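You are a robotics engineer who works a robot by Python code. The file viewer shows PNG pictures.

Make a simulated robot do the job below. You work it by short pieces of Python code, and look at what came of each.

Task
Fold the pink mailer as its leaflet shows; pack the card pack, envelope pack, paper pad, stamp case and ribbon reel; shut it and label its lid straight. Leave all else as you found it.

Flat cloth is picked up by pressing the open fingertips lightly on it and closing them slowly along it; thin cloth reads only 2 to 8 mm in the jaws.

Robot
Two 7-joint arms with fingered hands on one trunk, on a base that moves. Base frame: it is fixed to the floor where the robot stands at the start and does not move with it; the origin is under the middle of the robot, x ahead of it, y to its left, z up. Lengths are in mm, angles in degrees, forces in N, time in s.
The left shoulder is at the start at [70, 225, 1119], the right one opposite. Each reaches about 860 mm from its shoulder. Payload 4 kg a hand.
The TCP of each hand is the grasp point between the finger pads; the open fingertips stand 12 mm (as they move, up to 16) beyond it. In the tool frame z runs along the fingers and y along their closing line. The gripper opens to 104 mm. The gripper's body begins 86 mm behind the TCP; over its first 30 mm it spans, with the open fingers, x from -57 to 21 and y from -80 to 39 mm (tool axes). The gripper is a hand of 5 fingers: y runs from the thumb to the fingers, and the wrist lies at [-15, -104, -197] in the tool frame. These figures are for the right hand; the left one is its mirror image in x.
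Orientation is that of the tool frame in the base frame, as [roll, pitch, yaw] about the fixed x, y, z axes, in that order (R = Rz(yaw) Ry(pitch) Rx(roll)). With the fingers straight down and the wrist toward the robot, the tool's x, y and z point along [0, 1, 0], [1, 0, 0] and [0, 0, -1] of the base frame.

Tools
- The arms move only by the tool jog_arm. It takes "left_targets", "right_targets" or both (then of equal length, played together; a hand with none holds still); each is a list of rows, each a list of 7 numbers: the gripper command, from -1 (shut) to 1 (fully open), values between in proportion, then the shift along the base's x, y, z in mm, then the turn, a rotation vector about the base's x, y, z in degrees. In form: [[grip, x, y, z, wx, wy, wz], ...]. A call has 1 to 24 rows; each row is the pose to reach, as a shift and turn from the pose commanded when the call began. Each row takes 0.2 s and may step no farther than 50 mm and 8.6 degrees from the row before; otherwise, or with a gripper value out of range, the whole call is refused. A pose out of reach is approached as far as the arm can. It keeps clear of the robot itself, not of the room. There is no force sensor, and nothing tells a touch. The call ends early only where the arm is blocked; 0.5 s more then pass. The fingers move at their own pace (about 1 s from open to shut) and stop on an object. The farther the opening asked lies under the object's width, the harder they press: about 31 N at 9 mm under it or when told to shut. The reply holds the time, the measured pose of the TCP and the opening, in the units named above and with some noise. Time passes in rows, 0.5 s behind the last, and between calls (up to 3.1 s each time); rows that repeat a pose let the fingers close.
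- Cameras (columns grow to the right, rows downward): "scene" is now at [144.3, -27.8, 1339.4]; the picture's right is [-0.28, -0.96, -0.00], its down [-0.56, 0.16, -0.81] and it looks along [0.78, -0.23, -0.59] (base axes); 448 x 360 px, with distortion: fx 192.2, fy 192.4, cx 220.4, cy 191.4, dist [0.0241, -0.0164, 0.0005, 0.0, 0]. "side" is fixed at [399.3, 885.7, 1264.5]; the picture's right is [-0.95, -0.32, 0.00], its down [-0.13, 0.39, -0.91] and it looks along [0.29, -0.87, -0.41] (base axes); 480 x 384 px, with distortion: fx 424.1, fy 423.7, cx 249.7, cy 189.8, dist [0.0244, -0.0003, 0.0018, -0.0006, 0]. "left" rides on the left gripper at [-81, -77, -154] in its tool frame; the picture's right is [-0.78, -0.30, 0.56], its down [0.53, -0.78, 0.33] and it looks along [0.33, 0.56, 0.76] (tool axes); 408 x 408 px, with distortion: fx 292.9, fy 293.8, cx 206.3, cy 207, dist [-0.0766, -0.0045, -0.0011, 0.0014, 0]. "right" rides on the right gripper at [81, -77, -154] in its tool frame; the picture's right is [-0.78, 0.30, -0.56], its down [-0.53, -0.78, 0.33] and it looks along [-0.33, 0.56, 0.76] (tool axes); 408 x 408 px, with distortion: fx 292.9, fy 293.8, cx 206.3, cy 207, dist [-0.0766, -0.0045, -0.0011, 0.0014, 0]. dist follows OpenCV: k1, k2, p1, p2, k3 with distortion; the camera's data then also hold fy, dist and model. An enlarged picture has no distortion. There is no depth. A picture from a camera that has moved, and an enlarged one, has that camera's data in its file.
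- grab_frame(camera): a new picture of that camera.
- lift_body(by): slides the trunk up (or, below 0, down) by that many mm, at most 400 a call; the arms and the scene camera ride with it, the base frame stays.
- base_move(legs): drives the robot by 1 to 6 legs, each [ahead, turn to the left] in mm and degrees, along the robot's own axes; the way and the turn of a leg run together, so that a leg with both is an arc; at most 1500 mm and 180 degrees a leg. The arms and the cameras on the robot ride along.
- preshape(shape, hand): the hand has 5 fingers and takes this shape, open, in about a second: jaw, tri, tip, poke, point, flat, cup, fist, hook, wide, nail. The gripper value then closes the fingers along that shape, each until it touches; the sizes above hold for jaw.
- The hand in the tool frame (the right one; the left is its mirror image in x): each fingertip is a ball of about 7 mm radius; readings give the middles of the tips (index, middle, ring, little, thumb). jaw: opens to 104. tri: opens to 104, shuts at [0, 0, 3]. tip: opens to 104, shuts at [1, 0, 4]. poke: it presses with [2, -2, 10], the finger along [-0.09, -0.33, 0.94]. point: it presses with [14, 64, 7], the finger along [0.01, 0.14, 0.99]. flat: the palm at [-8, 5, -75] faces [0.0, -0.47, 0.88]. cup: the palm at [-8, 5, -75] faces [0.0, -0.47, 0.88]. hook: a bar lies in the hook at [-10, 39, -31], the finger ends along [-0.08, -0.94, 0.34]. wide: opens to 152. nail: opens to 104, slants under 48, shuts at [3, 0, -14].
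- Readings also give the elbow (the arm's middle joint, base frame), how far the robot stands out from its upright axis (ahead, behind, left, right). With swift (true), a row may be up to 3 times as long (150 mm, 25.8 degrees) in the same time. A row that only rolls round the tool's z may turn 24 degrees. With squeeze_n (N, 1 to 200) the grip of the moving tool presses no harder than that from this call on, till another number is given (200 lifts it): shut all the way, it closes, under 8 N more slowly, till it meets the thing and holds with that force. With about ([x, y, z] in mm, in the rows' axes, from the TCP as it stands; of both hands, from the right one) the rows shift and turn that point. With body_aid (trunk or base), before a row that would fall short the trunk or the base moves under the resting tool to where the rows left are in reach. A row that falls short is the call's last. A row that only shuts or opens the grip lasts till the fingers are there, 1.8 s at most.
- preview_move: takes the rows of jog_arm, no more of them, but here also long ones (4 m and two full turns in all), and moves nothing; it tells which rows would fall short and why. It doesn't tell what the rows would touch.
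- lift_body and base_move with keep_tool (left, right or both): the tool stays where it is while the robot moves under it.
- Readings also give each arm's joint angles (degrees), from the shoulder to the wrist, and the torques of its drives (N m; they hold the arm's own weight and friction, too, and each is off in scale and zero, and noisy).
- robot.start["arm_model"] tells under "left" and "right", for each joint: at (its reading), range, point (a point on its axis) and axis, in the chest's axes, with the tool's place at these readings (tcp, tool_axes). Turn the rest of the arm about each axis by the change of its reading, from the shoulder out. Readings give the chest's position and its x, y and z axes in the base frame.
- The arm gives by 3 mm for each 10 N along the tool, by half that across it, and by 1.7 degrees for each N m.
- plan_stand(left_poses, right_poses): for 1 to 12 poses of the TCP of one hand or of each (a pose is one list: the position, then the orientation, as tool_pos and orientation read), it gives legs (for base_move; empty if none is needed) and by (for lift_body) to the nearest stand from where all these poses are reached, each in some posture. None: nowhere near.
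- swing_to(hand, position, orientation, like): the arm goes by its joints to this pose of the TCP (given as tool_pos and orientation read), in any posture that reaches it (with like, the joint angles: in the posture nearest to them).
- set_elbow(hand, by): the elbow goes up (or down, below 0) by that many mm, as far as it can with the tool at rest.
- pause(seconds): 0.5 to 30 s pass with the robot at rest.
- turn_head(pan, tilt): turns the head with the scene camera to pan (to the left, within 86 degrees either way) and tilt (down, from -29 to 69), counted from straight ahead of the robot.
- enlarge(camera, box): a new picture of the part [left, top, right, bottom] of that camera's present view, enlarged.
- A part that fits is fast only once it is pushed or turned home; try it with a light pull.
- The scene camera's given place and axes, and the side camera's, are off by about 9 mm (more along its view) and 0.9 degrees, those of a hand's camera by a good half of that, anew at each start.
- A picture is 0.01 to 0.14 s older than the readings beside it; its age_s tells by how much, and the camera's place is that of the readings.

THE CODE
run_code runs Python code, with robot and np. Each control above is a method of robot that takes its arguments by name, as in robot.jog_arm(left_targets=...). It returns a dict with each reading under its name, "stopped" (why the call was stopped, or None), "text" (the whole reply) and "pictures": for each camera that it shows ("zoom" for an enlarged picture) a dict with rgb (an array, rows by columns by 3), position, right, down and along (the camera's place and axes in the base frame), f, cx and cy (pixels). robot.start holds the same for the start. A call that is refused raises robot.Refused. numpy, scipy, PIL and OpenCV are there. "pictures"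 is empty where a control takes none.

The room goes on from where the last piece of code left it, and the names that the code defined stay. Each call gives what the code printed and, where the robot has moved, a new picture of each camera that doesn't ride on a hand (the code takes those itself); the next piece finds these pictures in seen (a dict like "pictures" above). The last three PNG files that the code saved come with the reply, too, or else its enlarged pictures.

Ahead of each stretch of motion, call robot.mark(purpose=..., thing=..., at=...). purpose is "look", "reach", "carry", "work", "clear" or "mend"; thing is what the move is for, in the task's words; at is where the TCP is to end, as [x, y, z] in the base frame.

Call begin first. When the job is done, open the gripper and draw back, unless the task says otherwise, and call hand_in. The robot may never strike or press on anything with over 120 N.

Request:
begin()

```text
The code runs in /workdir/runs/start0.
time_s: 0.0
left_tool_pos: [610.2, 19.8, 1039.3]
left_orientation: [-180.0, -0.1, 90.0]
left_finger_gap: 103.5
left_shape: jaw
left_fingertips: [[-5.9, 57.3, 2.5], [10.3, 59.1, 4.2], [27.6, 59.4, -0.1], [43.1, 56.5, -18.9], [0.2, -58.8, 1.3]]
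left_joint angles: [67.2, -1.9, -32.8, 87.7, 15.8, -113.8, 36.4]
left_joint torques: [19.39, -1.95, 2.79, 3.86, -0.34, 0.56, -0.16]
left_elbow: [380.9, 201.4, 1007.5]
right_tool_pos: [407.9, -459.6, 940.8]
right_orientation: [-180.0, -0.1, 90.0]
right_finger_gap: 103.7
right_shape: jaw
right_fingertips: [[6.2, 57.9, 3.5], [-11.3, 59.4, 4.2], [-28.7, 58.8, -0.4], [-43.5, 56.9, -18.6], [0.2, -58.7, 1.7]]
right_joint angles: [-7.7, 146.3, -38.2, 122.9, 62.4, 8.1, 69.1]
right_joint torques: [6.16, 8.88, 1.81, -3.86, 0.12, 0.4, 0.0]
right_elbow: [121.4, -419.2, 1383.1]
trunk travel left (down, up): [-614.0, 326.0]
robot x, y, heading: [-0.7, -2.7, 0.1]
stands out: [687.0, 270.0, 308.0, 524.0]
chest position: [0.7, -0.9, 1119.7]
chest axes: [[1.0, 0.0, -0.0002], [0.0, 1.0, 0.0002], [0.0002, -0.0002, 1.0]]
head pan, tilt: [-16.4, 35.8]
at 0 s; pictures: scene, side
```

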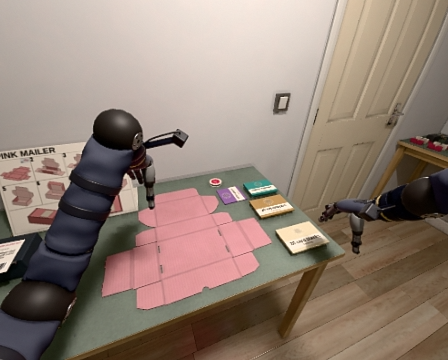

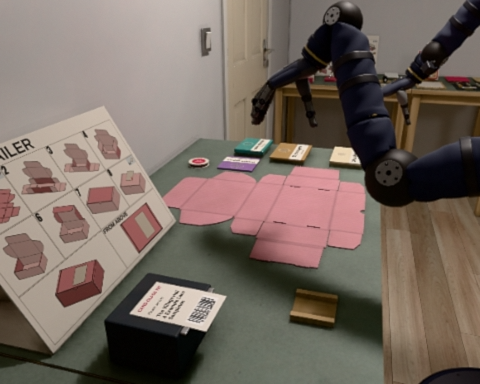

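```python
import numpy as np, cv2, json
from PIL import Image
print(robot.start.keys())
print(robot.start['arm_model'])
print(robot.start['text'])
def save(p,name,scale=1):
    im=Image.fromarray(p['rgb'] if isinstance(p,dict) else p)
    if scale!=1: im=im.resize((int(im.width*scale),int(im.height*scale)),Image.LANCZOS)
    im.save(name)
r=robot.enlarge(camera='side',box=[0,100,190,350]); print(r['text']); z=r['pictures']['zoom']; print({k:v for k,v in z.items() if k!='rgb'},z['rgb'].shape); save(z,'a.png')
r=robot.enlarge(camera='scene',box=[90,160,340,330]); save(r['pictures']['zoom'],'b.png')
r=robot.enlarge(camera='side',box=[160,130,380,280]); save(r['pictures']['zoom'],'c.png')
```

```text
dict_keys(['stopped', 'text', 'time_s', 'left_tool_pos', 'left_orientation', 'left_finger_gap', 'left_shape', 'left_fingertips', 'left_joint angles', 'left_joint torques', 'left_elbow', 'right_tool_pos', 'right_orientation', 'right_finger_gap', 'right_shape', 'right_fingertips', 'right_joint angles', 'right_joint torques', 'right_elbow', 'trunk travel left (down, up)', 'robot x, y, heading', 'stands out', 'chest position', 'chest axes', 'head pan, tilt', 'pictures', 'arm_model'])
{'left': {'at': [67.24, -1.85, -32.83, 87.67, 15.79, -113.78, 36.37], 'range': [[-66.0, 170.0], [-23.0, 147.0], [-147.0, 147.0], [2.0, 144.0], [-164.0, 164.0], [-115.0, 115.0], [-172.0, 172.0]], 'point': [[69.8, 155.2, 0.1], [69.8, 225.2, 0.0], [161.1, 222.0, -38.2], [380.2, 203.7, -111.9], [432.7, 149.6, -44.3], [505.6, 35.3, 117.1], [538.7, 35.3, 73.2]], 'axis': [[0.0, -1.0, 0.0002], [0.3867, 0.0001, 0.9222], [-0.9217, 0.0323, 0.3865], [-0.2347, -0.8399, -0.4893], [-0.346, 0.5426, -0.7654], [-0.4729, -0.8054, -0.3572], [-0.6021, -0.0006, 0.7985]], 'slides': [False, False, False, False, False, False,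 False], 'tcp': [610.1, 20.4, -80.1], 'tool_axes': [[-0.0007, 1.0, 0.0002], [1.0, 0.0007, 0.0003], [0.0003, 0.0002, -1.0]]}, 'right': {'at': [-7.65, 146.35, -38.21, 122.87, 62.43, 8.11, 69.05], 'range': [[-66.0, 170.0], [-23.0, 147.0], [-147.0, 147.0], [2.0, 144.0], [-164.0, 164.0], [-115.0, 115.0], [-172.0, 172.0]], 'point': [[69.8, -154.8, 0.1], [69.8, -224.8, 0.1], [80.8, -279.7, 81.8], [121.0, -417.9, 263.5], [186.0, -445.9, 191.1], [303.1, -473.7, 18.1], [336.2, -473.7, -25.8]], 'axis': [[0.0, -1.0, 0.0002], [-0.9911, 0.0, 0.133], [0.1107, -0.554, 0.8251], [0.6709, 0.6542, 0.3492], [0.5557, -0.1319, -0.8208], [0.7457, -0.3574, 0.5623], [0.602, -0.0001, -0.7985]], 'slides': [False, False, False, False, False, False, False], 'tcp': [407.6, -458.7, -179.1], 'tool_axes': [[0.0, 1.0, -0.0001], [1.0, 0.0, 0.0003], [0.0003, -0.0001, -1.0]]}}
time_s: 0.0
left_tool_pos: [610.2, 19.8, 1039.3]
left_orientation: [-180.0, -0.1, 90.0]
left_finger_gap: 103.5
left_shape: jaw
left_fingertips: [[-5.9, 57.3, 2.5], [10.3, 59.1, 4.2], [27.6, 59.4, -0.1], [43.1, 56.5, -18.9], [0.2, -58.8, 1.3]]
left_joint angles: [67.2, -1.9, -32.8, 87.7, 15.8, -113.8, 36.4]
left_joint torques: [19.39, -1.95, 2.79, 3.86, -0.34, 0.56, -0.16]
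left_elbow: [380.9, 201.4, 1007.5]
right_tool_pos: [407.9, -459.6, 940.8]
right_orientation: [-180.0, -0.1, 90.0]
right_finger_gap: 103.7
right_shape: jaw
right_fingertips: [[6.2, 57.9, 3.5], [-11.3, 59.4, 4.2], [-28.7, 58.8, -0.4], [-43.5, 56.9, -18.6], [0.2, -58.7, 1.7]]
right_joint angles: [-7.7, 146.3, -38.2, 122.9, 62.4, 8.1, 69.1]
right_joint torques: [6.16, 8.88, 1.81, -3.86, 0.12, 0.4, 0.0]
right_elbow: [121.4, -419.2, 1383.1]
trunk travel left (down, up): [-614.0, 326.0]
robot x, y, heading: [-0.7, -2.7, 0.1]
stands out: [687.0, 270.0, 308.0, 524.0]
chest position: [0.7, -0.9, 1119.7]
chest axes: [[1.0, 0.0, -0.0002], [0.0, 1.0, 0.0002], [0.0002, -0.0002, 1.0]]
head pan, tilt: [-16.4, 35.8]
1.54 times; it has an f, cx and cy of its own
{'position': array([ 399.3,  885.7, 1264.5]), 'right': array([-0.9483, -0.3175,  0.    ]), 'down': array([-0.13  ,  0.3883, -0.9123]), 'along': array([ 0.2896, -0.8651, -0.4095]), 'f': 653.6, 'cx': 381.6, 'cy': 138.3, 'age_s': 0.063} (384, 480, 3)
at 0 s; pictures: a.png, b.png, c.png
```

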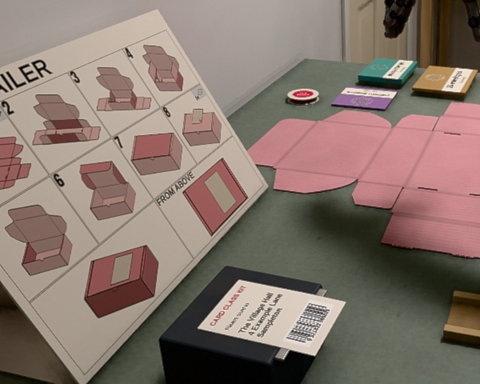

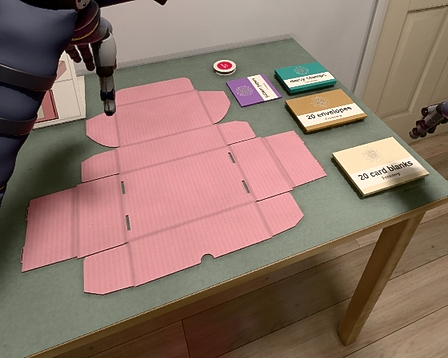

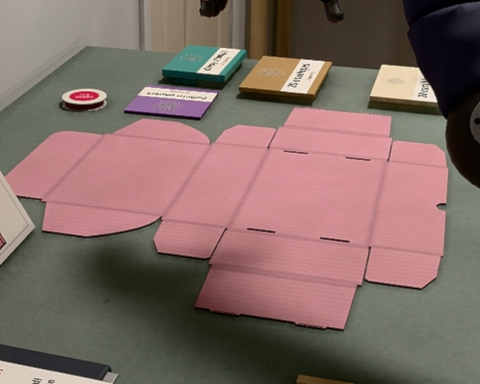

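```python
def zoom(cam,box,name=None,scale=2):
    r=robot.enlarge(camera=cam,box=[int(b) for b in box]); z=r['pictures']['zoom']
    if name: save(z,name,scale)
    return z
zoom('side',[0,130,90,210],'a.png')
zoom('side',[55,115,150,195],'b.png')
zoom('side',[0,195,110,285],'c.png')
```

```text
at 0 s; pictures: a.png, b.png, c.png
```

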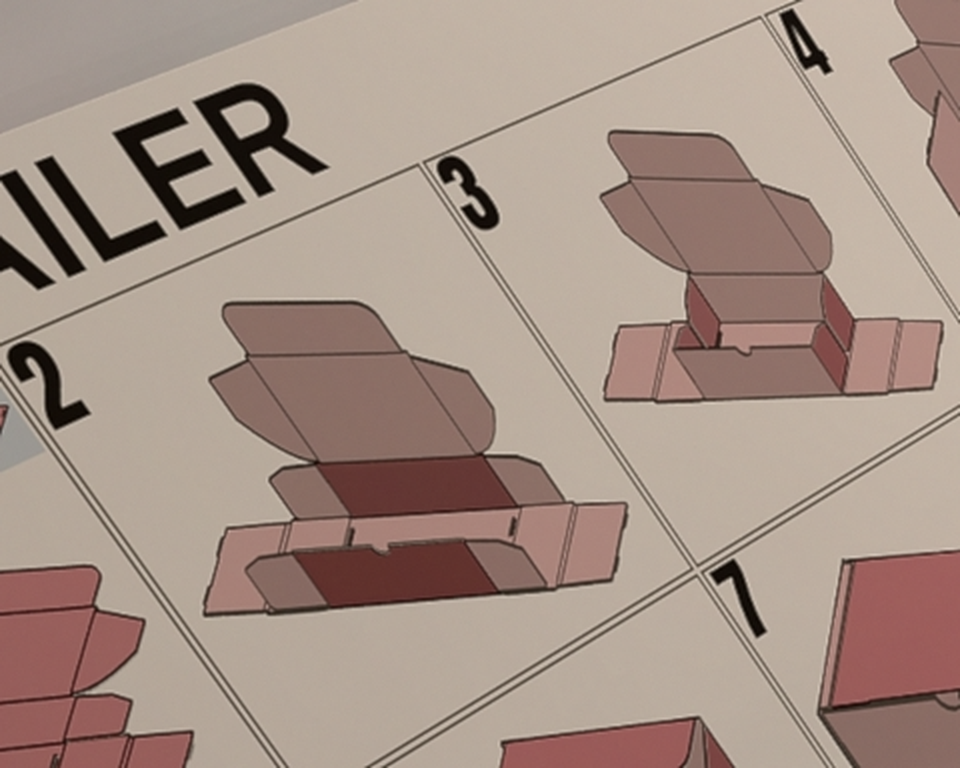

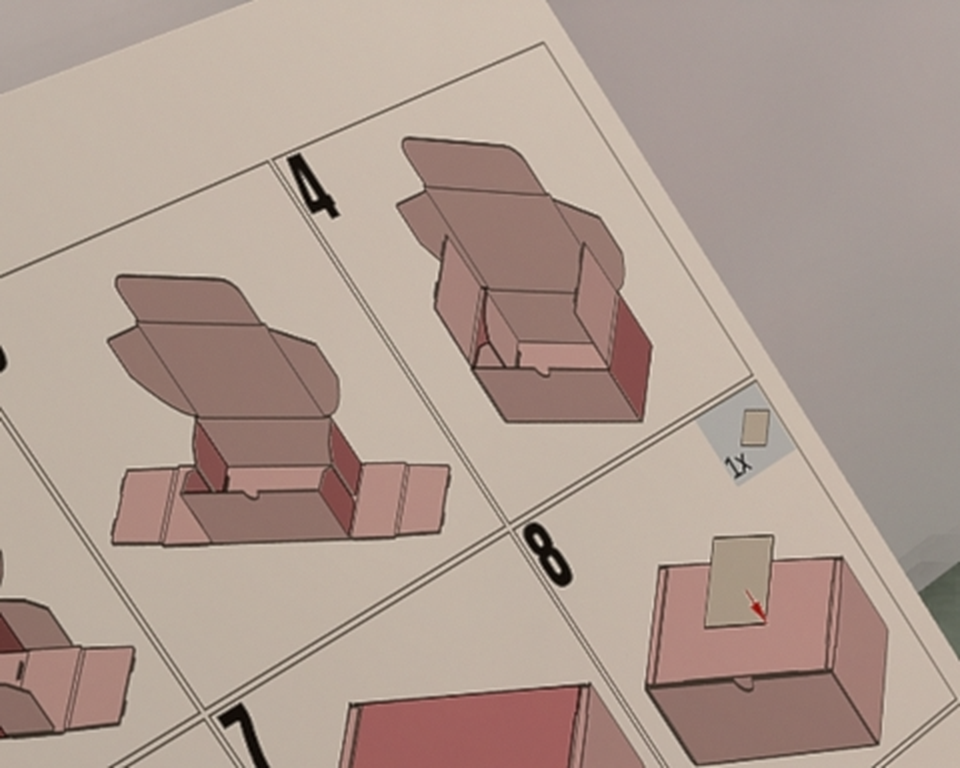

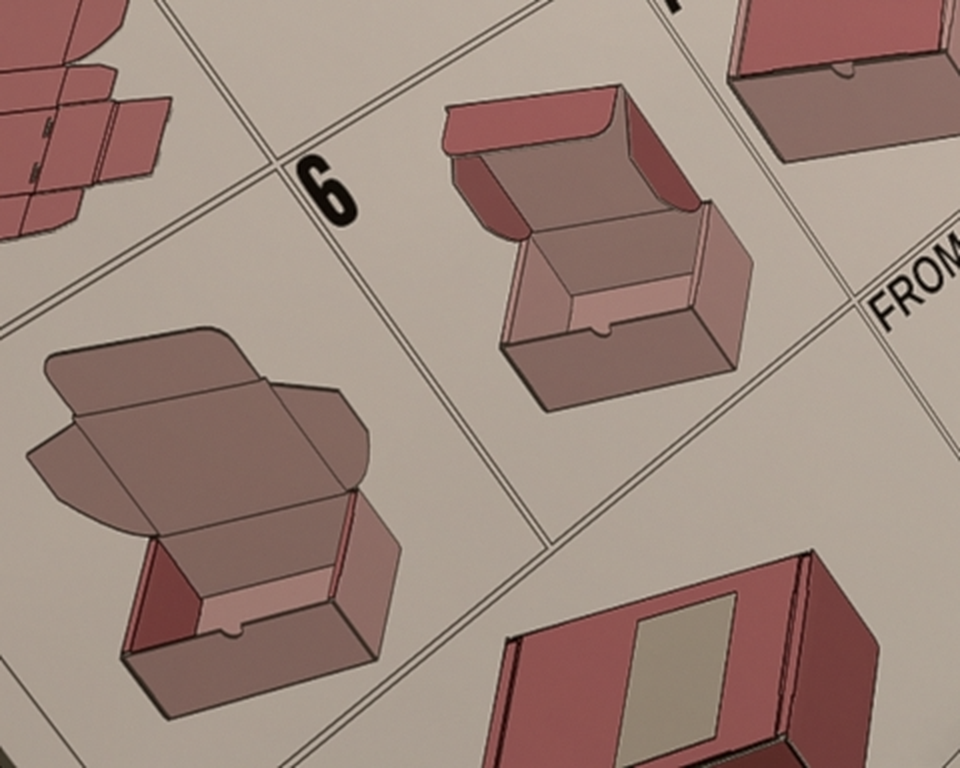

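```python
zoom('side',[75,155,180,260],'a.png')
zoom('scene',[0,140,90,240],'b.png')
zoom('side',[90,255,350,384],'c.png')
```

```text
at 0 s; pictures: a.png, b.png, c.png
```

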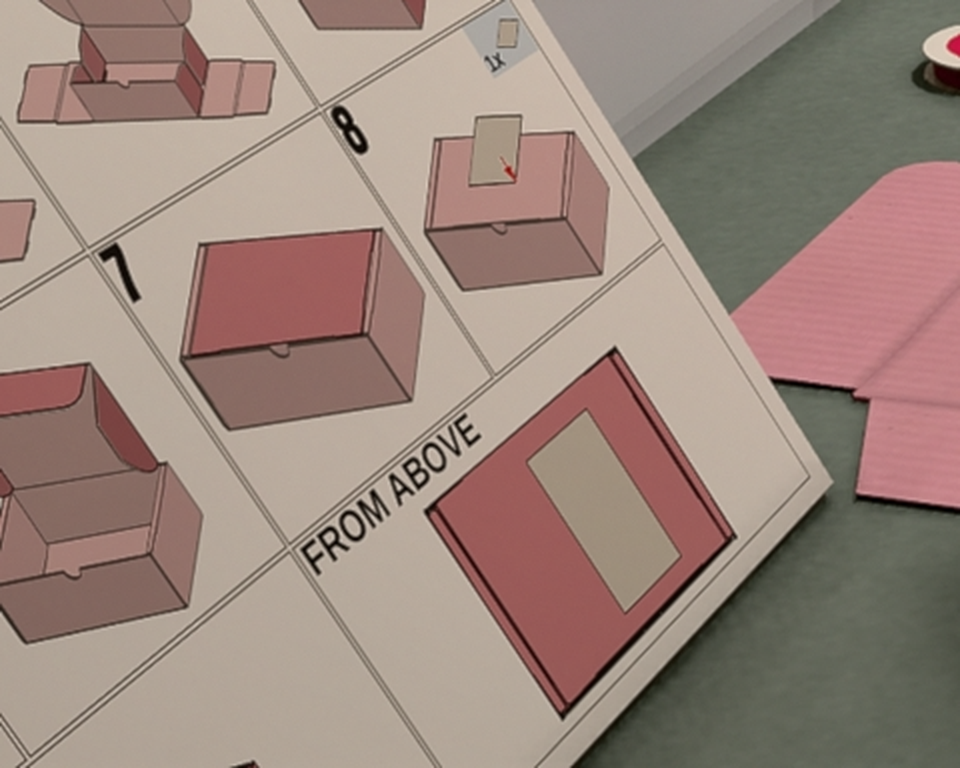

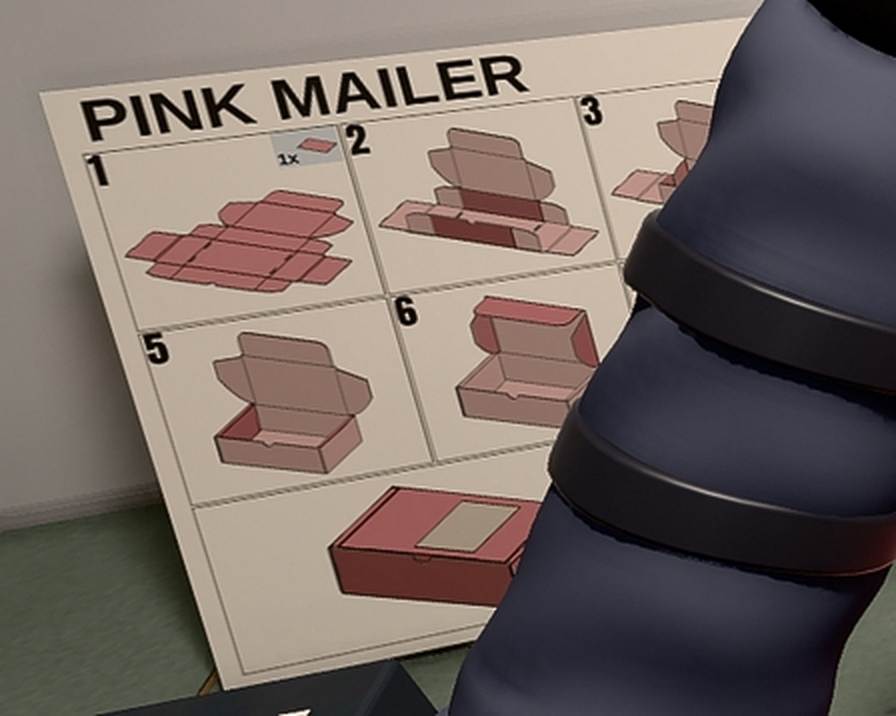

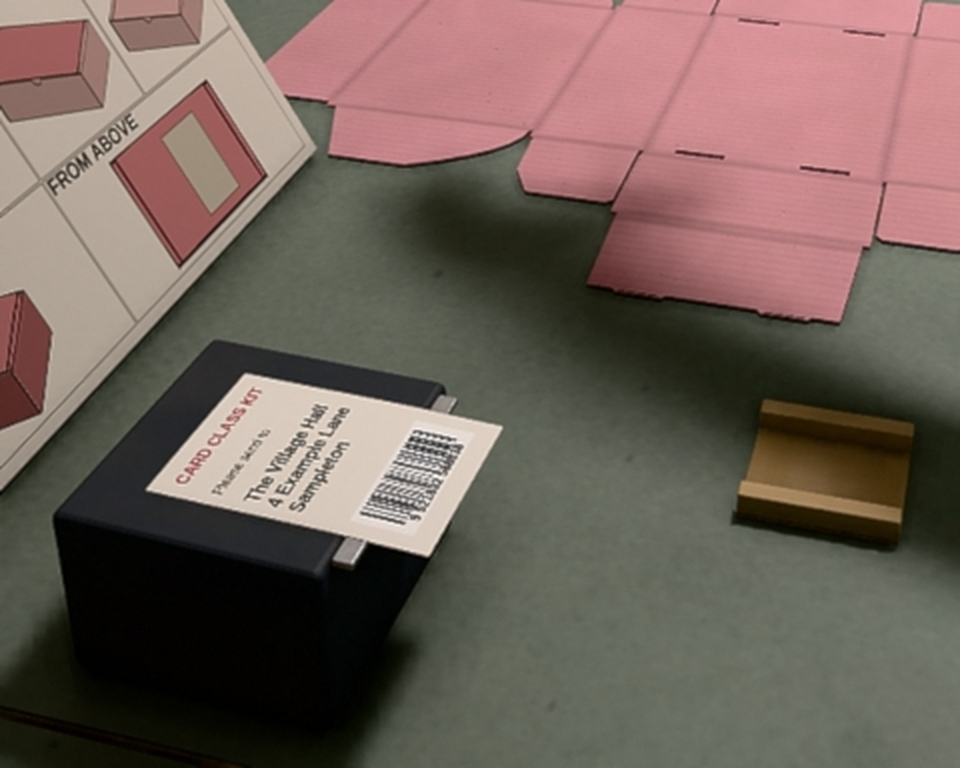

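```python
P={}
for c in ['scene','side','left','right']:
    r=robot.grab_frame(camera=c); P[c]=r['pictures'][c]
    print(c,{k:v for k,v in P[c].items() if k!='rgb'})
save(P['left'],'a.png',2); save(P['right'],'b.png',2); save(P['scene'],'c.png',2)
```

```text
scene {'position': array([ 144.3,  -27.8, 1339.4]), 'right': array([-2.816e-01, -9.595e-01, -1.000e-04]), 'down': array([-0.5615,  0.1649, -0.8109]), 'along': array([ 0.7781, -0.2283, -0.5852]), 'f': 192.2, 'cx': 220.4, 'cy': 191.4, 'fy': 192.4, 'dist': array([ 0.0241, -0.0164,  0.0005,  0.    ,  0.    ]), 'model': 'radial', 'age_s': 0.029}
side {'position': array([ 399.3,  885.7, 1264.5]), 'right': array([-0.9483, -0.3175,  0.    ]), 'down': array([-0.13  ,  0.3883, -0.9123]), 'along': array([ 0.2896, -0.8651, -0.4095]), 'f': 424.1, 'cx': 249.7, 'cy': 189.8, 'fy': 423.7, 'dist': array([ 0.0244, -0.0003,  0.0018, -0.0006,  0.    ]), 'model': 'radial', 'age_s': 0.063}
left {'position': array([ 534. ,  -60.8, 1194.2]), 'right': array([-0.2962, -0.776 , -0.5569]), 'down': array([-0.7774,  0.5345, -0.3315]), 'along': array([ 0.5549,  0.3347, -0.7616]), 'f': 292.9, 'cx': 206.3, 'cy': 207.0, 'fy': 293.8, 'dist': array([-0.0766, -0.0045, -0.0011,  0.0014,  0.    ]), 'model': 'radial', 'age_s': 0.018}
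right {'position': array([ 331.6, -376.6, 1093.5]), 'right': array([ 0.296 , -0.7749,  0.5585]), 'down': array([-0.7768, -0.5356, -0.3313]), 'along': array([ 0.5559, -0.3357, -0.7605]), 'f': 292.9, 'cx': 206.3, 'cy': 207.0, 'fy': 293.8, 'dist': array([-0.0766, -0.0045, -0.0011,  0.0014,  0.    ]), 'model': 'radial', 'age_s': 0.047}
at 0 s; pictures: a.png, b.png, c.png
```

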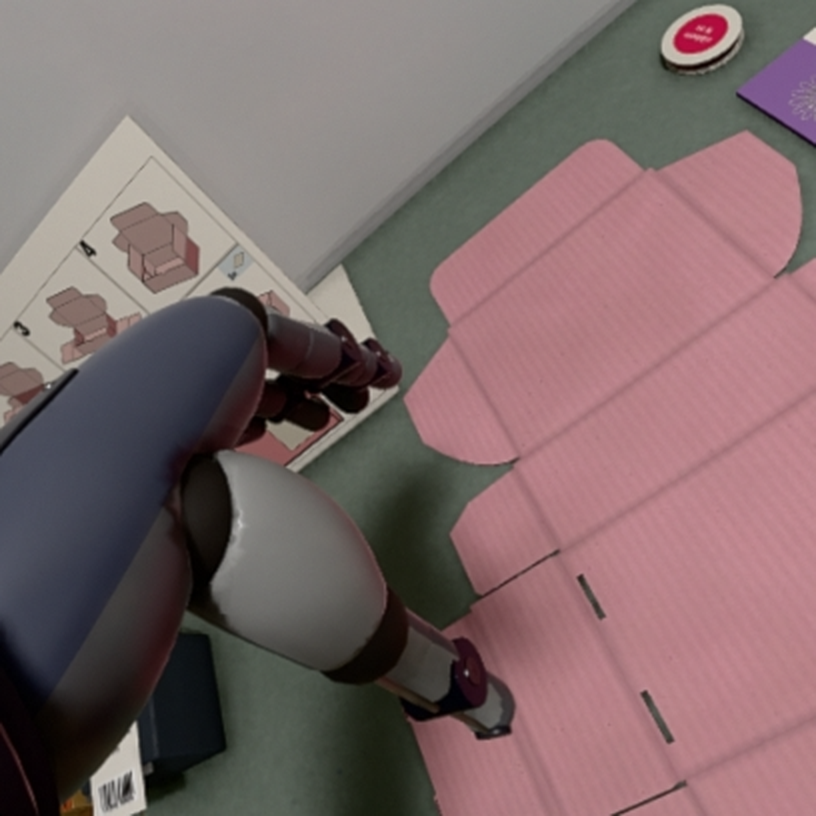

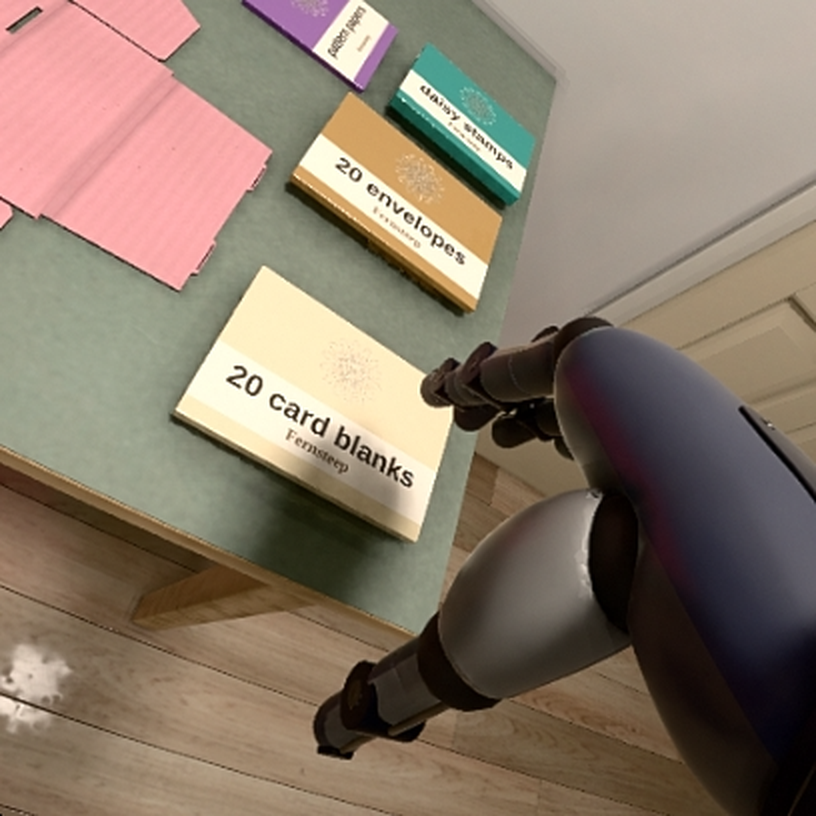

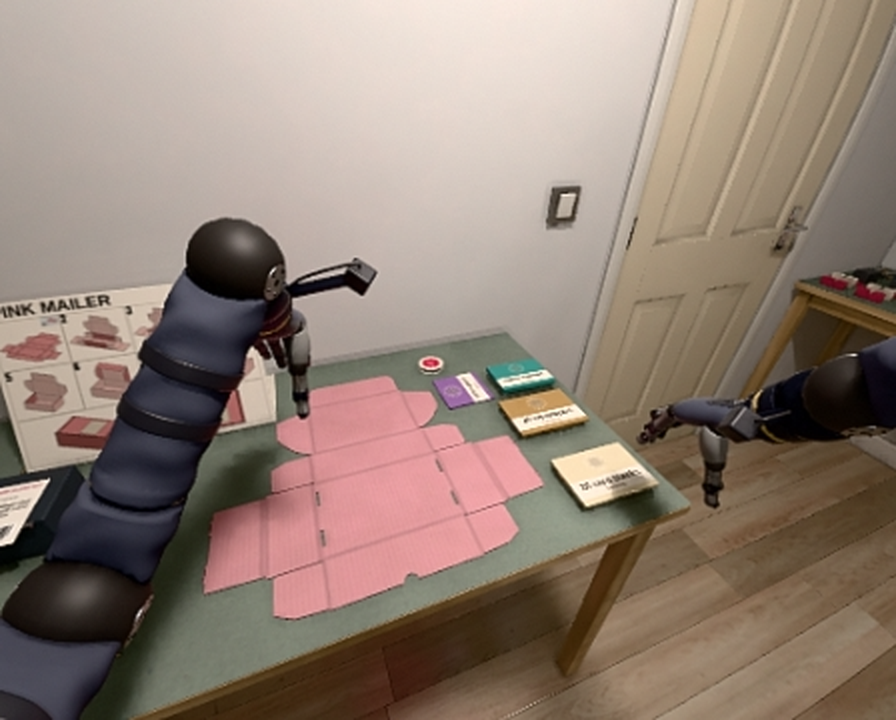

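```python
from scipy.spatial.transform import Rotation as Rot
def Kof(p): return np.array([[p['f'],0,p['cx']],[0,p.get('fy',p['f']),p['cy']],[0,0,1.]])
def Rof(p):
    R=np.array([p['right'],p['down'],p['along']],float)
    u,s,vt=np.linalg.svd(R); return u@vt
def ray(p,uv):
    d=p.get('dist',np.zeros(5))
    n=cv2.undistortPoints(np.array([[uv]],float),Kof(p),np.array(d,float))[0,0]
    v=Rof(p).T@np.array([n[0],n[1],1.]); return np.array(p['position'],float),v/np.linalg.norm(v)
def proj(p,X):
    X=np.atleast_2d(np.array(X,float)); Xc=(X-p['position'])@Rof(p).T
    uv,_=cv2.projectPoints(Xc,np.zeros(3),np.zeros(3),Kof(p),np.array(p.get('dist',np.zeros(5)),float)); return uv[:,0]
def onz(p,uv,z):
    o,v=ray(p,uv); return o+v*(z-o[2])/v[2]
def tri(*obs):
    A=np.zeros((3,3));b=np.zeros(3);rs=[ray(p,uv) for p,uv in obs]
    for o,v in rs:
        M=np.eye(3)-np.outer(v,v);A+=M;b+=M@o
    X=np.linalg.solve(A,b)
    return X,[round(float(np.linalg.norm(np.cross(X-o,v))),1) for o,v in rs]
np.set_printoptions(precision=1,suppress=True,linewidth=160)
h=lambda u,v:((u+.5)/2-.5,(v+.5)/2-.5)
print(tri((P['left'],h(582,576)),(P['scene'],h(318,492))))
print(tri((P['left'],h(671,742)),(P['scene'],h(323,546))))
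print(tri((P['right'],h(180,290)),(P['scene'],h(542,487))))
print(tri((P['right'],h(272,152)),(P['scene'],h(508,434))))
print(tri((P['left'],h(747,130)),(P['scene'],h(430,391))))
def ortho(p,z,x0,x1,y0,y1,s=1.5):
    xs=np.arange(x1,x0,-1/s); ys=np.arange(y1,y0,-1/s)
    X,Y=np.meshgrid(xs,ys,indexing='ij'); pts=np.stack([X,Y,np.full_like(X,z)],-1).reshape(-1,3)
    uv=proj(p,pts).reshape(len(xs),len(ys),2).astype(np.float32)
    dep=((pts-p['position'])@Rof(p).T); bad=((dep[:,2]<1)|(np.hypot(dep[:,0],dep[:,1])>1.6*np.abs(dep[:,2]))).reshape(len(xs),len(ys))
    uv[bad]=-10
    return cv2.remap(np.ascontiguousarray(p['rgb']),uv[...,0],uv[...,1],cv2.INTER_CUBIC)
```

```text
(array([641.2,  53.6, 767.6]), [6.3, 6.3])
(array([523. ,  46.4, 778.2]), [7.4, 7.4])
(array([ 548.4, -342.7,  758.9]), [3.1, 3.1])
(array([ 683.7, -334. ,  774.8]), [3.4, 3.4])
(array([ 861.4, -220.2,  791.8]), [13.2, 13.2])
at 0 s; pictures: none, as the robot has not moved
```

```python
Z={}
def mosaic(cam,boxes,z,x0,x1,y0,y1,s=1.5,store=None):
    out=None; zs=[]
    for b in boxes:
        zz=zoom(cam,b); zs.append(zz)
        o=ortho(zz,z,x0,x1,y0,y1,s)
        m=ortho({**zz,'rgb':np.full_like(zz['rgb'],255)},z,x0,x1,y0,y1,s)[...,0]>250
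        if out is None: out=np.zeros_like(o)
        out[m]=o[m]
    if store: Z[store]=zs
    return out
def grid(img,x0,x1,y0,y1,s,step=50):
    img=img.copy()
    for x in range(int(np.ceil(x0/step)*step),int(x1),step):
        r=int(round((x1-x)*s)); cv2.line(img,(0,r),(12,r),(255,255,0),1); cv2.putText(img,str(x),(14,r+4),0,0.35,(255,255,0),1)
    for y in range(int(np.ceil(y0/step)*step),int(y1),step):
        c=int(round((y1-y)*s)); cv2.line(img,(c,0),(c,12),(255,255,0),1); cv2.putText(img,str(y),(c-12,24),0,0.35,(255,255,0),1)
    return img
B=(350,1050,-600,300)
o=mosaic('scene',[[x,y,x+100,y+80] for x in (90,175,260) for y in (160,205,250)],770,*B,1.2,'scene'); save(grid(o,*B,1.2),'a.png')
o=mosaic('side',[[x,y,x+100,y+80] for x in (150,220,290) for y in (130,200)],770,*B,1.2,'side'); save(grid(o,*B,1.2),'b.png')
o1=mosaic('left',[[x,y,x+140,y+140] for x in (170,268) for y in (0,134,268)],770,*B,1.2,'left')
o2=mosaic('right',[[x,y,x+150,y+150] for x in (0,140) for y in (0,140)],770,*B,1.2,'right')
save(grid(np.maximum(o1,o2),*B,1.2),'c.png')
```

```text
at 0 s; pictures: a.png, b.png, c.png
```

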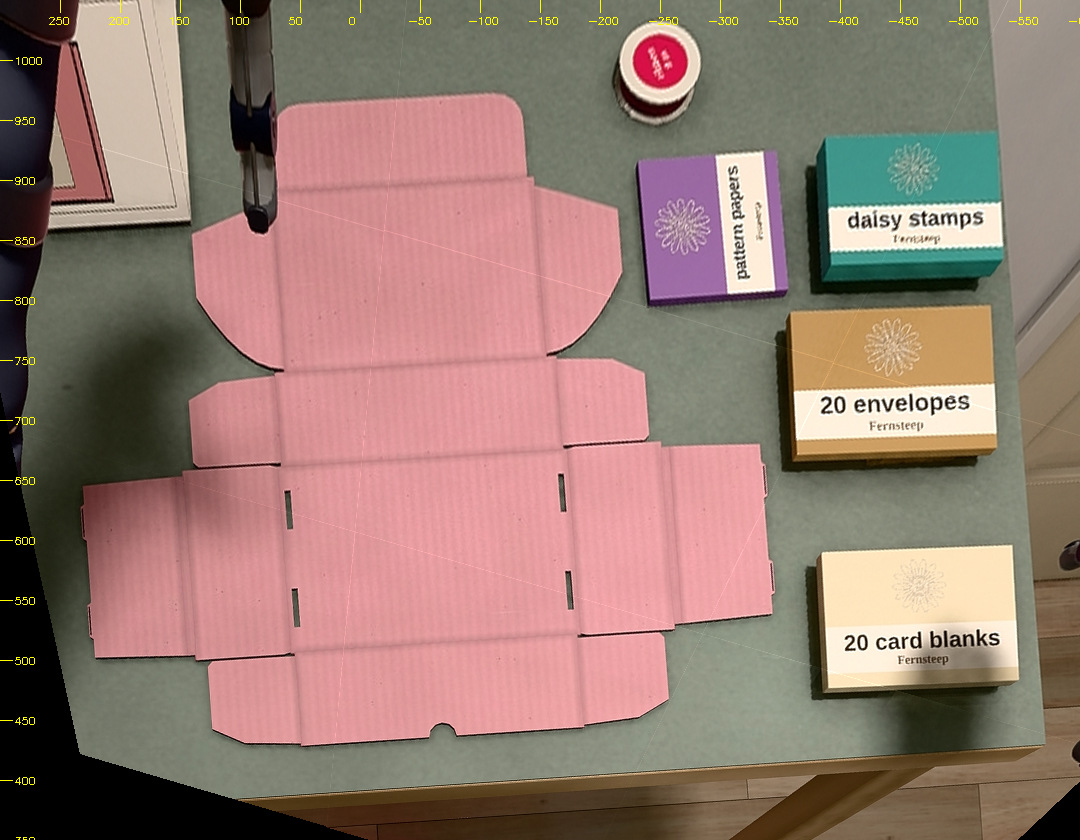

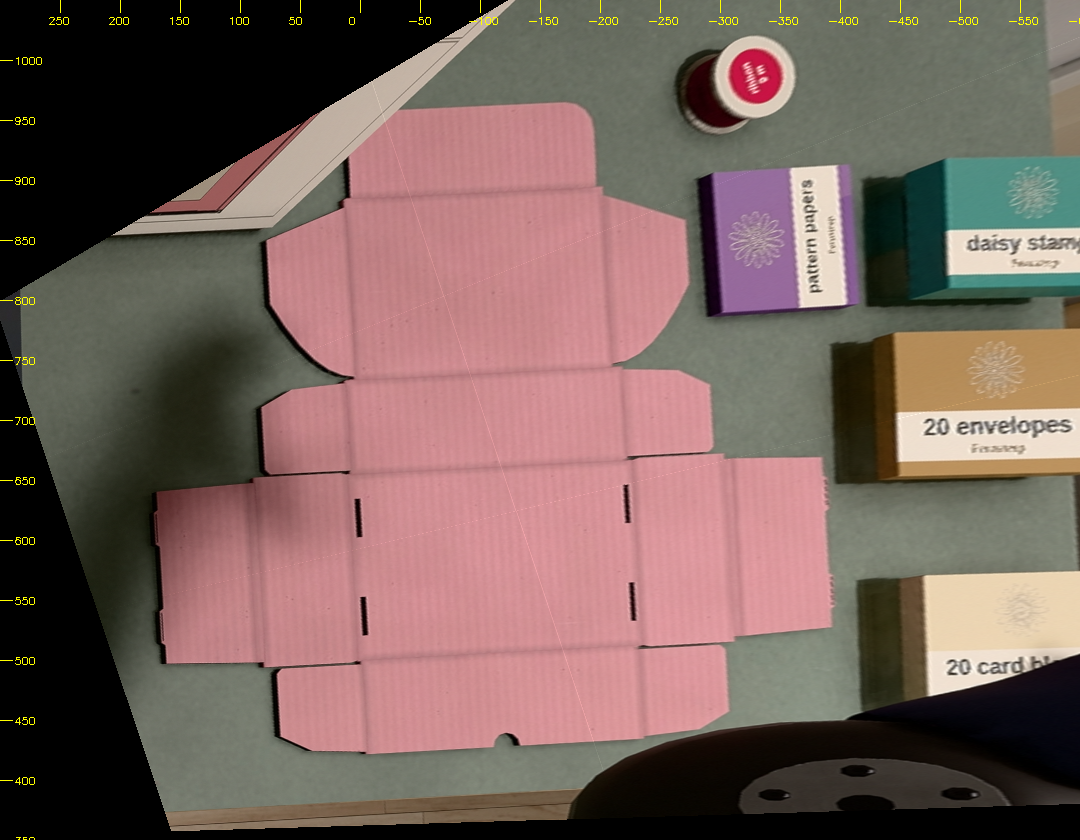

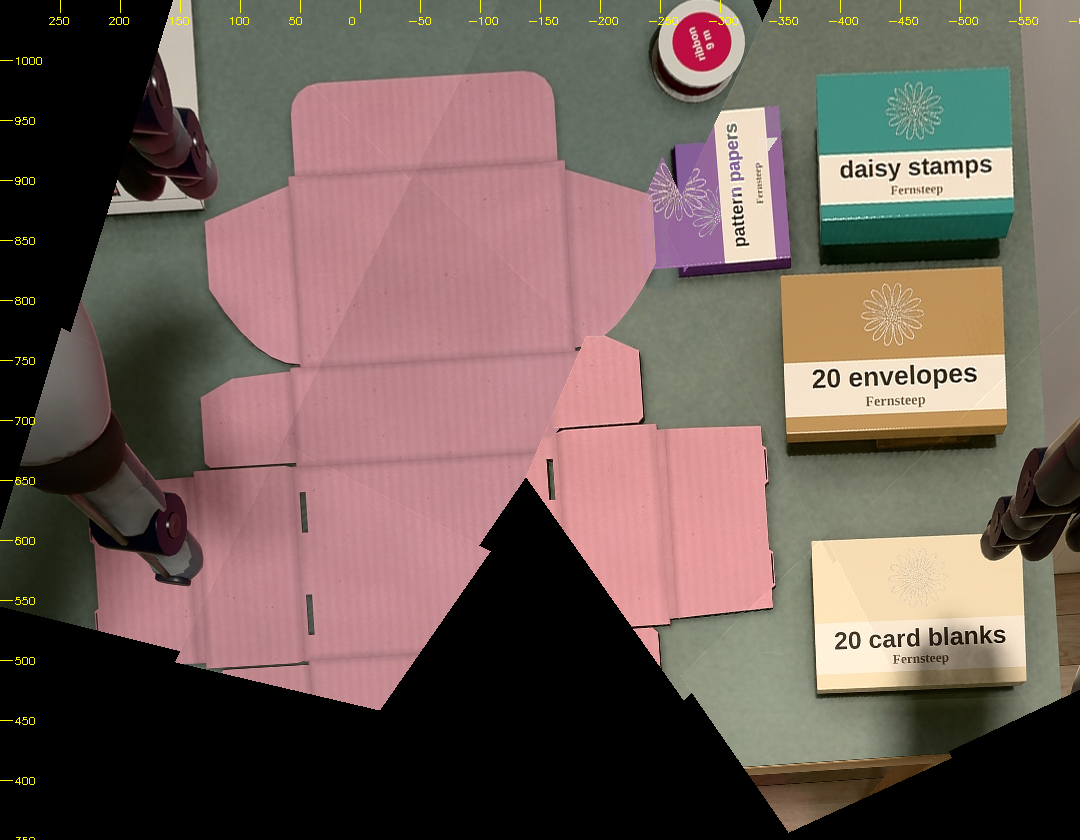

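```python
from scipy.optimize import least_squares
obs={'scene':{'sLF':(288.5,509.5),'sLN':(296,607.5),'sRF':(562,492.5),'sRN':(569,590),'Rf':(759,445),'Rn':(772,614),'Lf':(83,486),'Ln':(95,657),'lidR':(533,177),'fR':(618,209),'fL':(192,234),'notch':(442.5,724),'frL':(301,745)},
'side':{'sLF':(358.5,517),'sLN':(364,615.5),'sRF':(627,503.5),'sRN':(632.5,601),'Rf':(821,458),'Rn':(831,627),'Lf':(157,492),'Ln':(167,663),'lidR':(601,187),'lidL':(345,199),'fR':(686,219),'fL':(267,241),'notch':(507,734),'frL':(366,753)},
'left':{'sLF':(304,512),'sLN':(310,614.5),'lidL':(289,177),'lidR':(564,161),'fL':(205,222)},
'right':{'sRF':(550.5,479),'Rf':(761,426),'Rn':(773,608)}}
names=sorted({n for c in obs for n in obs[c]}); cams=list(obs)
def o2w(cr,z=770,B=B,s=1.2): return np.array([B[1]-cr[1]/s,B[3]-cr[0]/s,z])
dirs={c:{n:Rof(P[c])@(o2w(v)-P[c]['position']) for n,v in obs[c].items()} for c in cams}
def corr(p,d):
    R=Rot.from_rotvec(np.radians(d[3:])).as_matrix()@Rof(p)  # correction in camera axes
    q=dict(p); q['position']=p['position']+Rof(p).T@d[:3]; q['right'],q['down'],q['along']=R; return q
def res(v):
    z=v[0]; out=[]
    for i,c in enumerate(cams):
        d=v[1+6*i:7+6*i]; q=corr(P[c],d); k=1 if i<2 else .55
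        out+=list(d[:3]/(np.array([4,4,7])*k))+list(d[3:]/(.52*k))
        for n,dv in dirs[c].items():
            w=Rof(q).T@dv; X=q['position']+w*(z-q['position'][2])/w[2]
            j=25+2*names.index(n); out+=list((X[:2]-v[j:j+2])/0.8)
    return np.array(out)
v0=np.r_[780,np.zeros(24),np.tile([600,0],len(names))]
s=least_squares(res,v0); v=s.x; cov=np.linalg.inv(s.jac.T@s.jac)
np.set_printoptions(precision=2)
print(v[0],np.sqrt(cov[0,0]),s.cost)
CD={c:v[1+6*i:7+6*i] for i,c in enumerate(cams)}; print(CD)
for i,n in enumerate(names): print(n,v[25+2*i:27+2*i],np.sqrt(np.diag(cov)[25+2*i:27+2*i]))
```

```text
800.607148321163 2.773473844107045 9.644631729989525
{'scene': array([ 3.05, -5.1 ,  0.87, -0.55, -0.92,  0.  ]), 'side': array([ 0.48, -0.87, -6.79, -0.47,  0.17,  0.11]), 'left': array([ 1.29,  2.43,  1.89,  0.34, -0.24, -0.12]), 'right': array([ 0.44, -1.42,  1.78,  0.01,  0.01, -0.24])}
Lf [630.88 202.07] [2.37 2.56]
Ln [494.44 193.96] [2.11 2.43]
Rf [ 662.7  -338.85] [2.94 2.39]
Rn [ 526.02 -347.13] [2.49 2.3 ]
fL [832.71 113.57] [3.14 2.55]
fR [ 853.83 -228.2 ] [3.55 2.44]
frL [423.28  32.3 ] [2.08 2.  ]
lidL [866.93  49.88] [3.36 2.48]
lidR [ 879.2  -159.48] [3.55 2.39]
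notch [439.11 -81.44] [2.15 1.91]
sLF [611.88  39.05] [2.31 2.07]
sLN [533.27  34.4 ] [2.16 1.99]
sRF [ 624.39 -179.63] [2.6  2.07]
sRN [ 546.18 -184.08] [2.4 2. ]
at 0 s; pictures: none, as the robot has not moved
```

```python
def cz(cam,box):
    return corr(zoom(cam,box),CD[cam])
def mos(zs,cam,z,Bx,s):
    out=None
    for zz in zs:
        zz=corr(zz,CD[cam])
        o=ortho(zz,z,*Bx,s); m=ortho({**zz,'rgb':np.full_like(zz['rgb'],255)},z,*Bx,s)[...,0]>250
        if out is None: out=np.zeros_like(o)
        out[m]=o[m]
    return out
B2=(380,1020,-560,260)
save(grid(mos(Z['scene'],'scene',800.6,B2,1.6),*B2,1.6),'a.png')
zoom('side',[170,125,290,185],'b.png',2)
zoom('side',[265,130,375,185],'c.png',2)
```

```text
at 0 s; pictures: a.png, b.png, c.png
```

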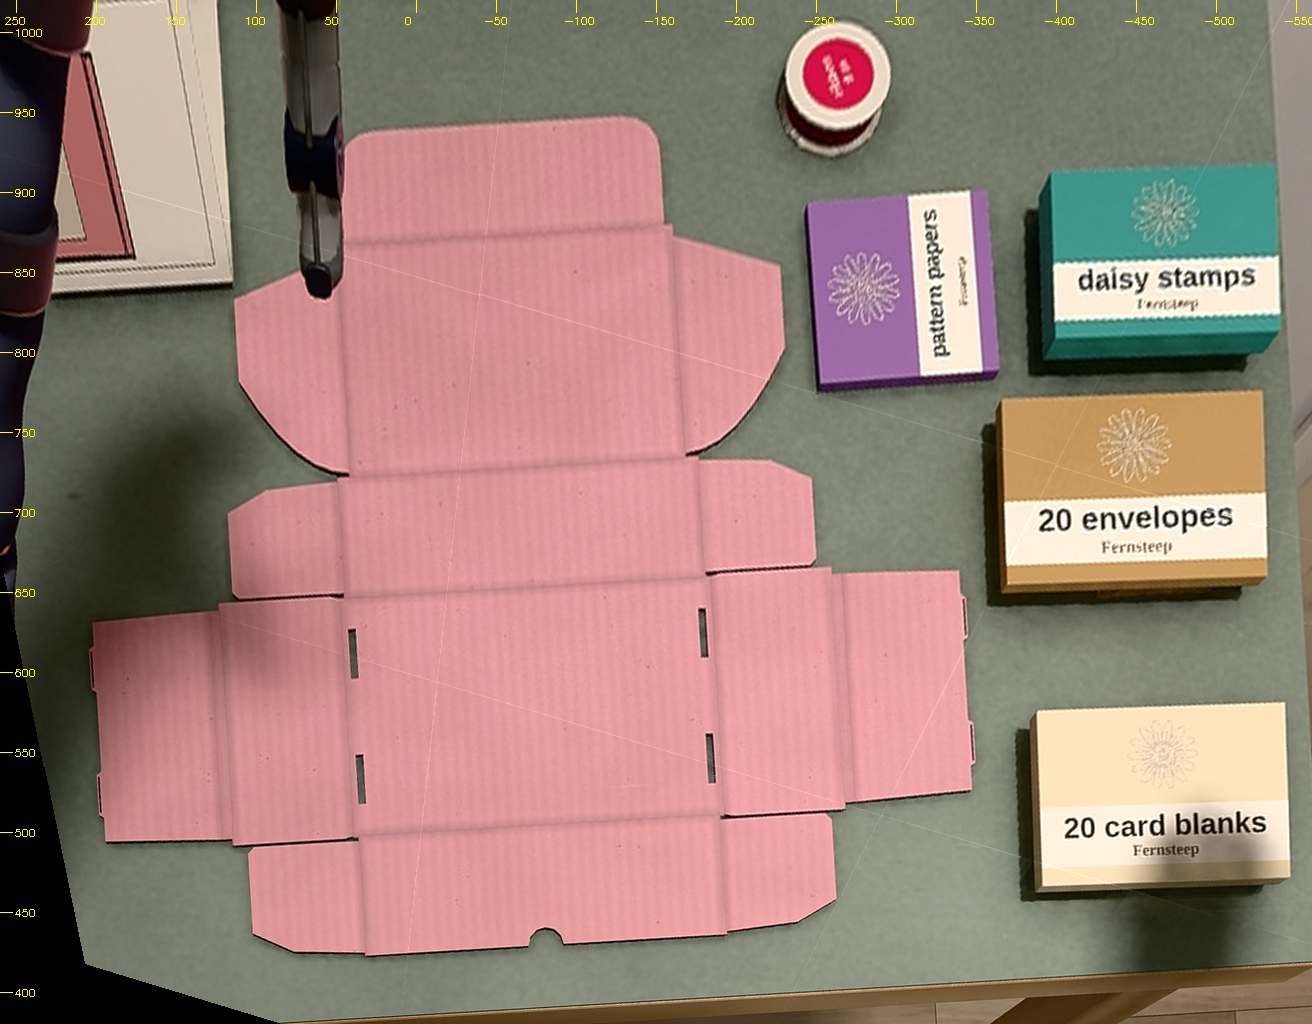

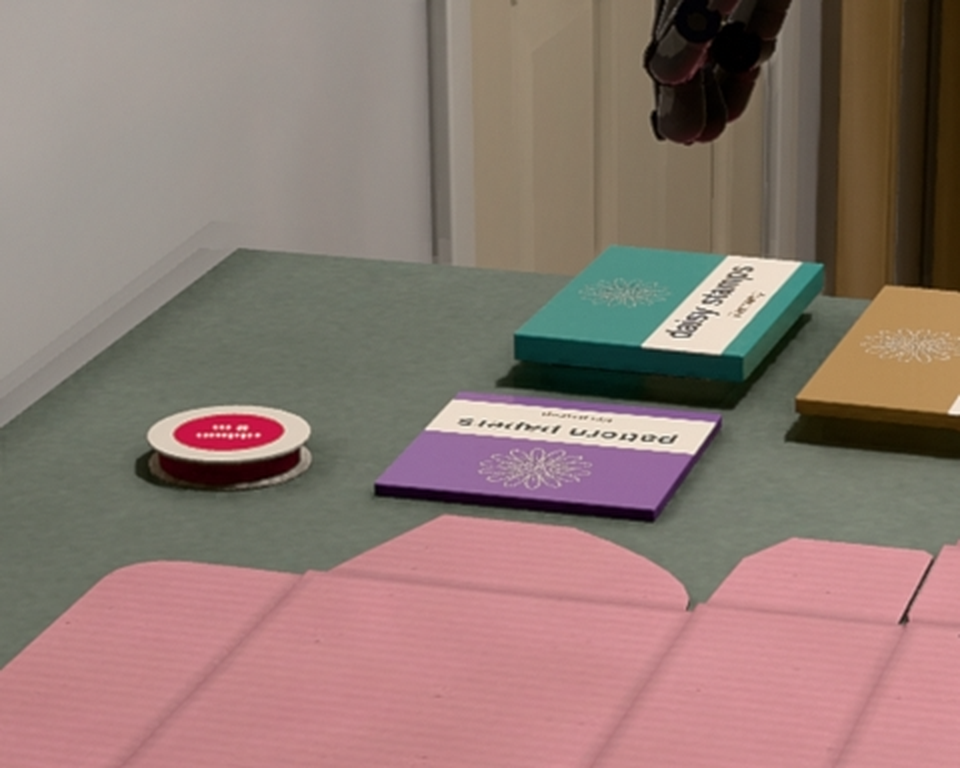

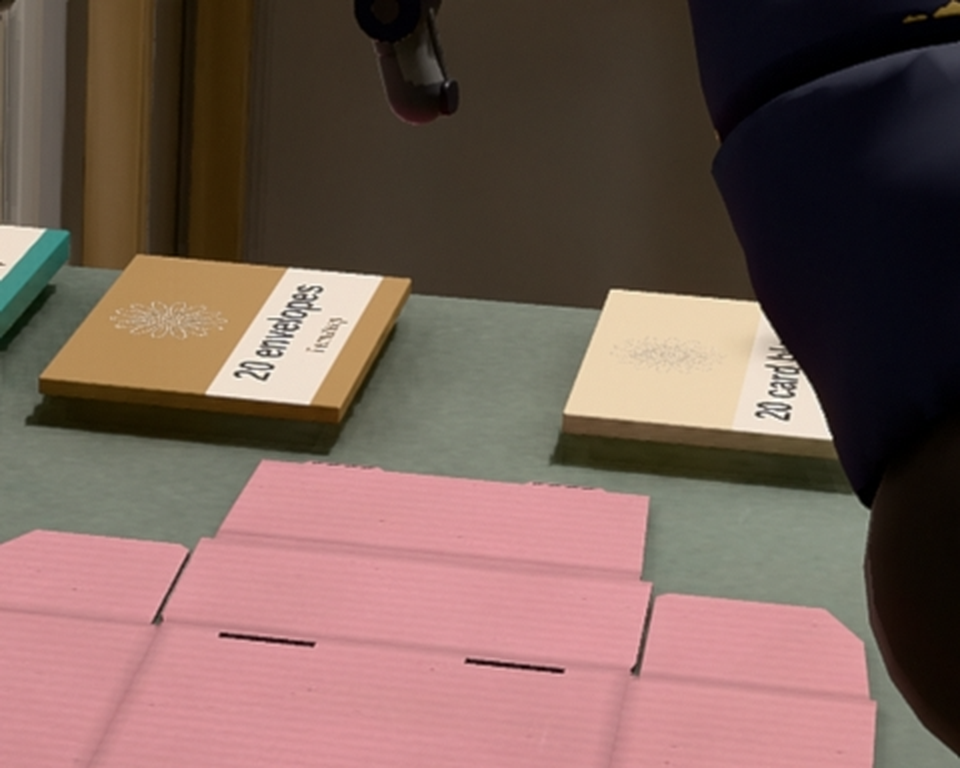

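```python
BX={'c':np.array([578.9,-72.6]),'yaw':3.3}
def b2w(u,v,z=800.6,bx=None):
    bx=bx or BX; a=np.radians(bx['yaw']); return np.array([bx['c'][0]+u*np.cos(a)-v*np.sin(a),bx['c'][1]+u*np.sin(a)+v*np.cos(a),z])
def orthob(p,z,u0,u1,v0,v1,s,bx=None):
    us=np.arange(u1,u0,-1/s); vs=np.arange(v1,v0,-1/s); U,V=np.meshgrid(us,vs,indexing='ij')
    pts=b2w(U.ravel(),V.ravel(),np.full(U.size,z),bx).T
    uv=proj(p,pts).reshape(len(us),len(vs),2).astype(np.float32)
    dep=((pts-p['position'])@Rof(p).T); bad=((dep[:,2]<1)|(np.hypot(dep[:,0],dep[:,1])>1.6*np.abs(dep[:,2]))).reshape(U.shape); uv[bad]=-10
    return cv2.remap(np.ascontiguousarray(p['rgb']),uv[...,0],uv[...,1],cv2.INTER_CUBIC), (uv[...,0]>1)&(uv[...,1]>1)&(uv[...,0]<p['rgb'].shape[1]-2)&(uv[...,1]<p['rgb'].shape[0]-2)
def mosb(zs,cam,z,Bx,s,step=20):
    out=None
    for zz in zs:
        o,m=orthob(corr(zz,CD[cam]),z,*Bx,s)
        if out is None: out=np.zeros_like(o)
        out[m]=o[m]
    return grid(out,*Bx,s,step)
save(mosb(Z['scene'],'scene',800.6,(-170,170,-300,300),2.5),'a.png')
save(mosb(Z['left'],'left',800.6,(60,380,-200,200),3),'b.png')
save(mosb(Z['right'],'right',800.6,(-110,160,-300,-80),4,10),'c.png')
```

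```text
at 0 s; pictures: a.png, b.png, c.png
```

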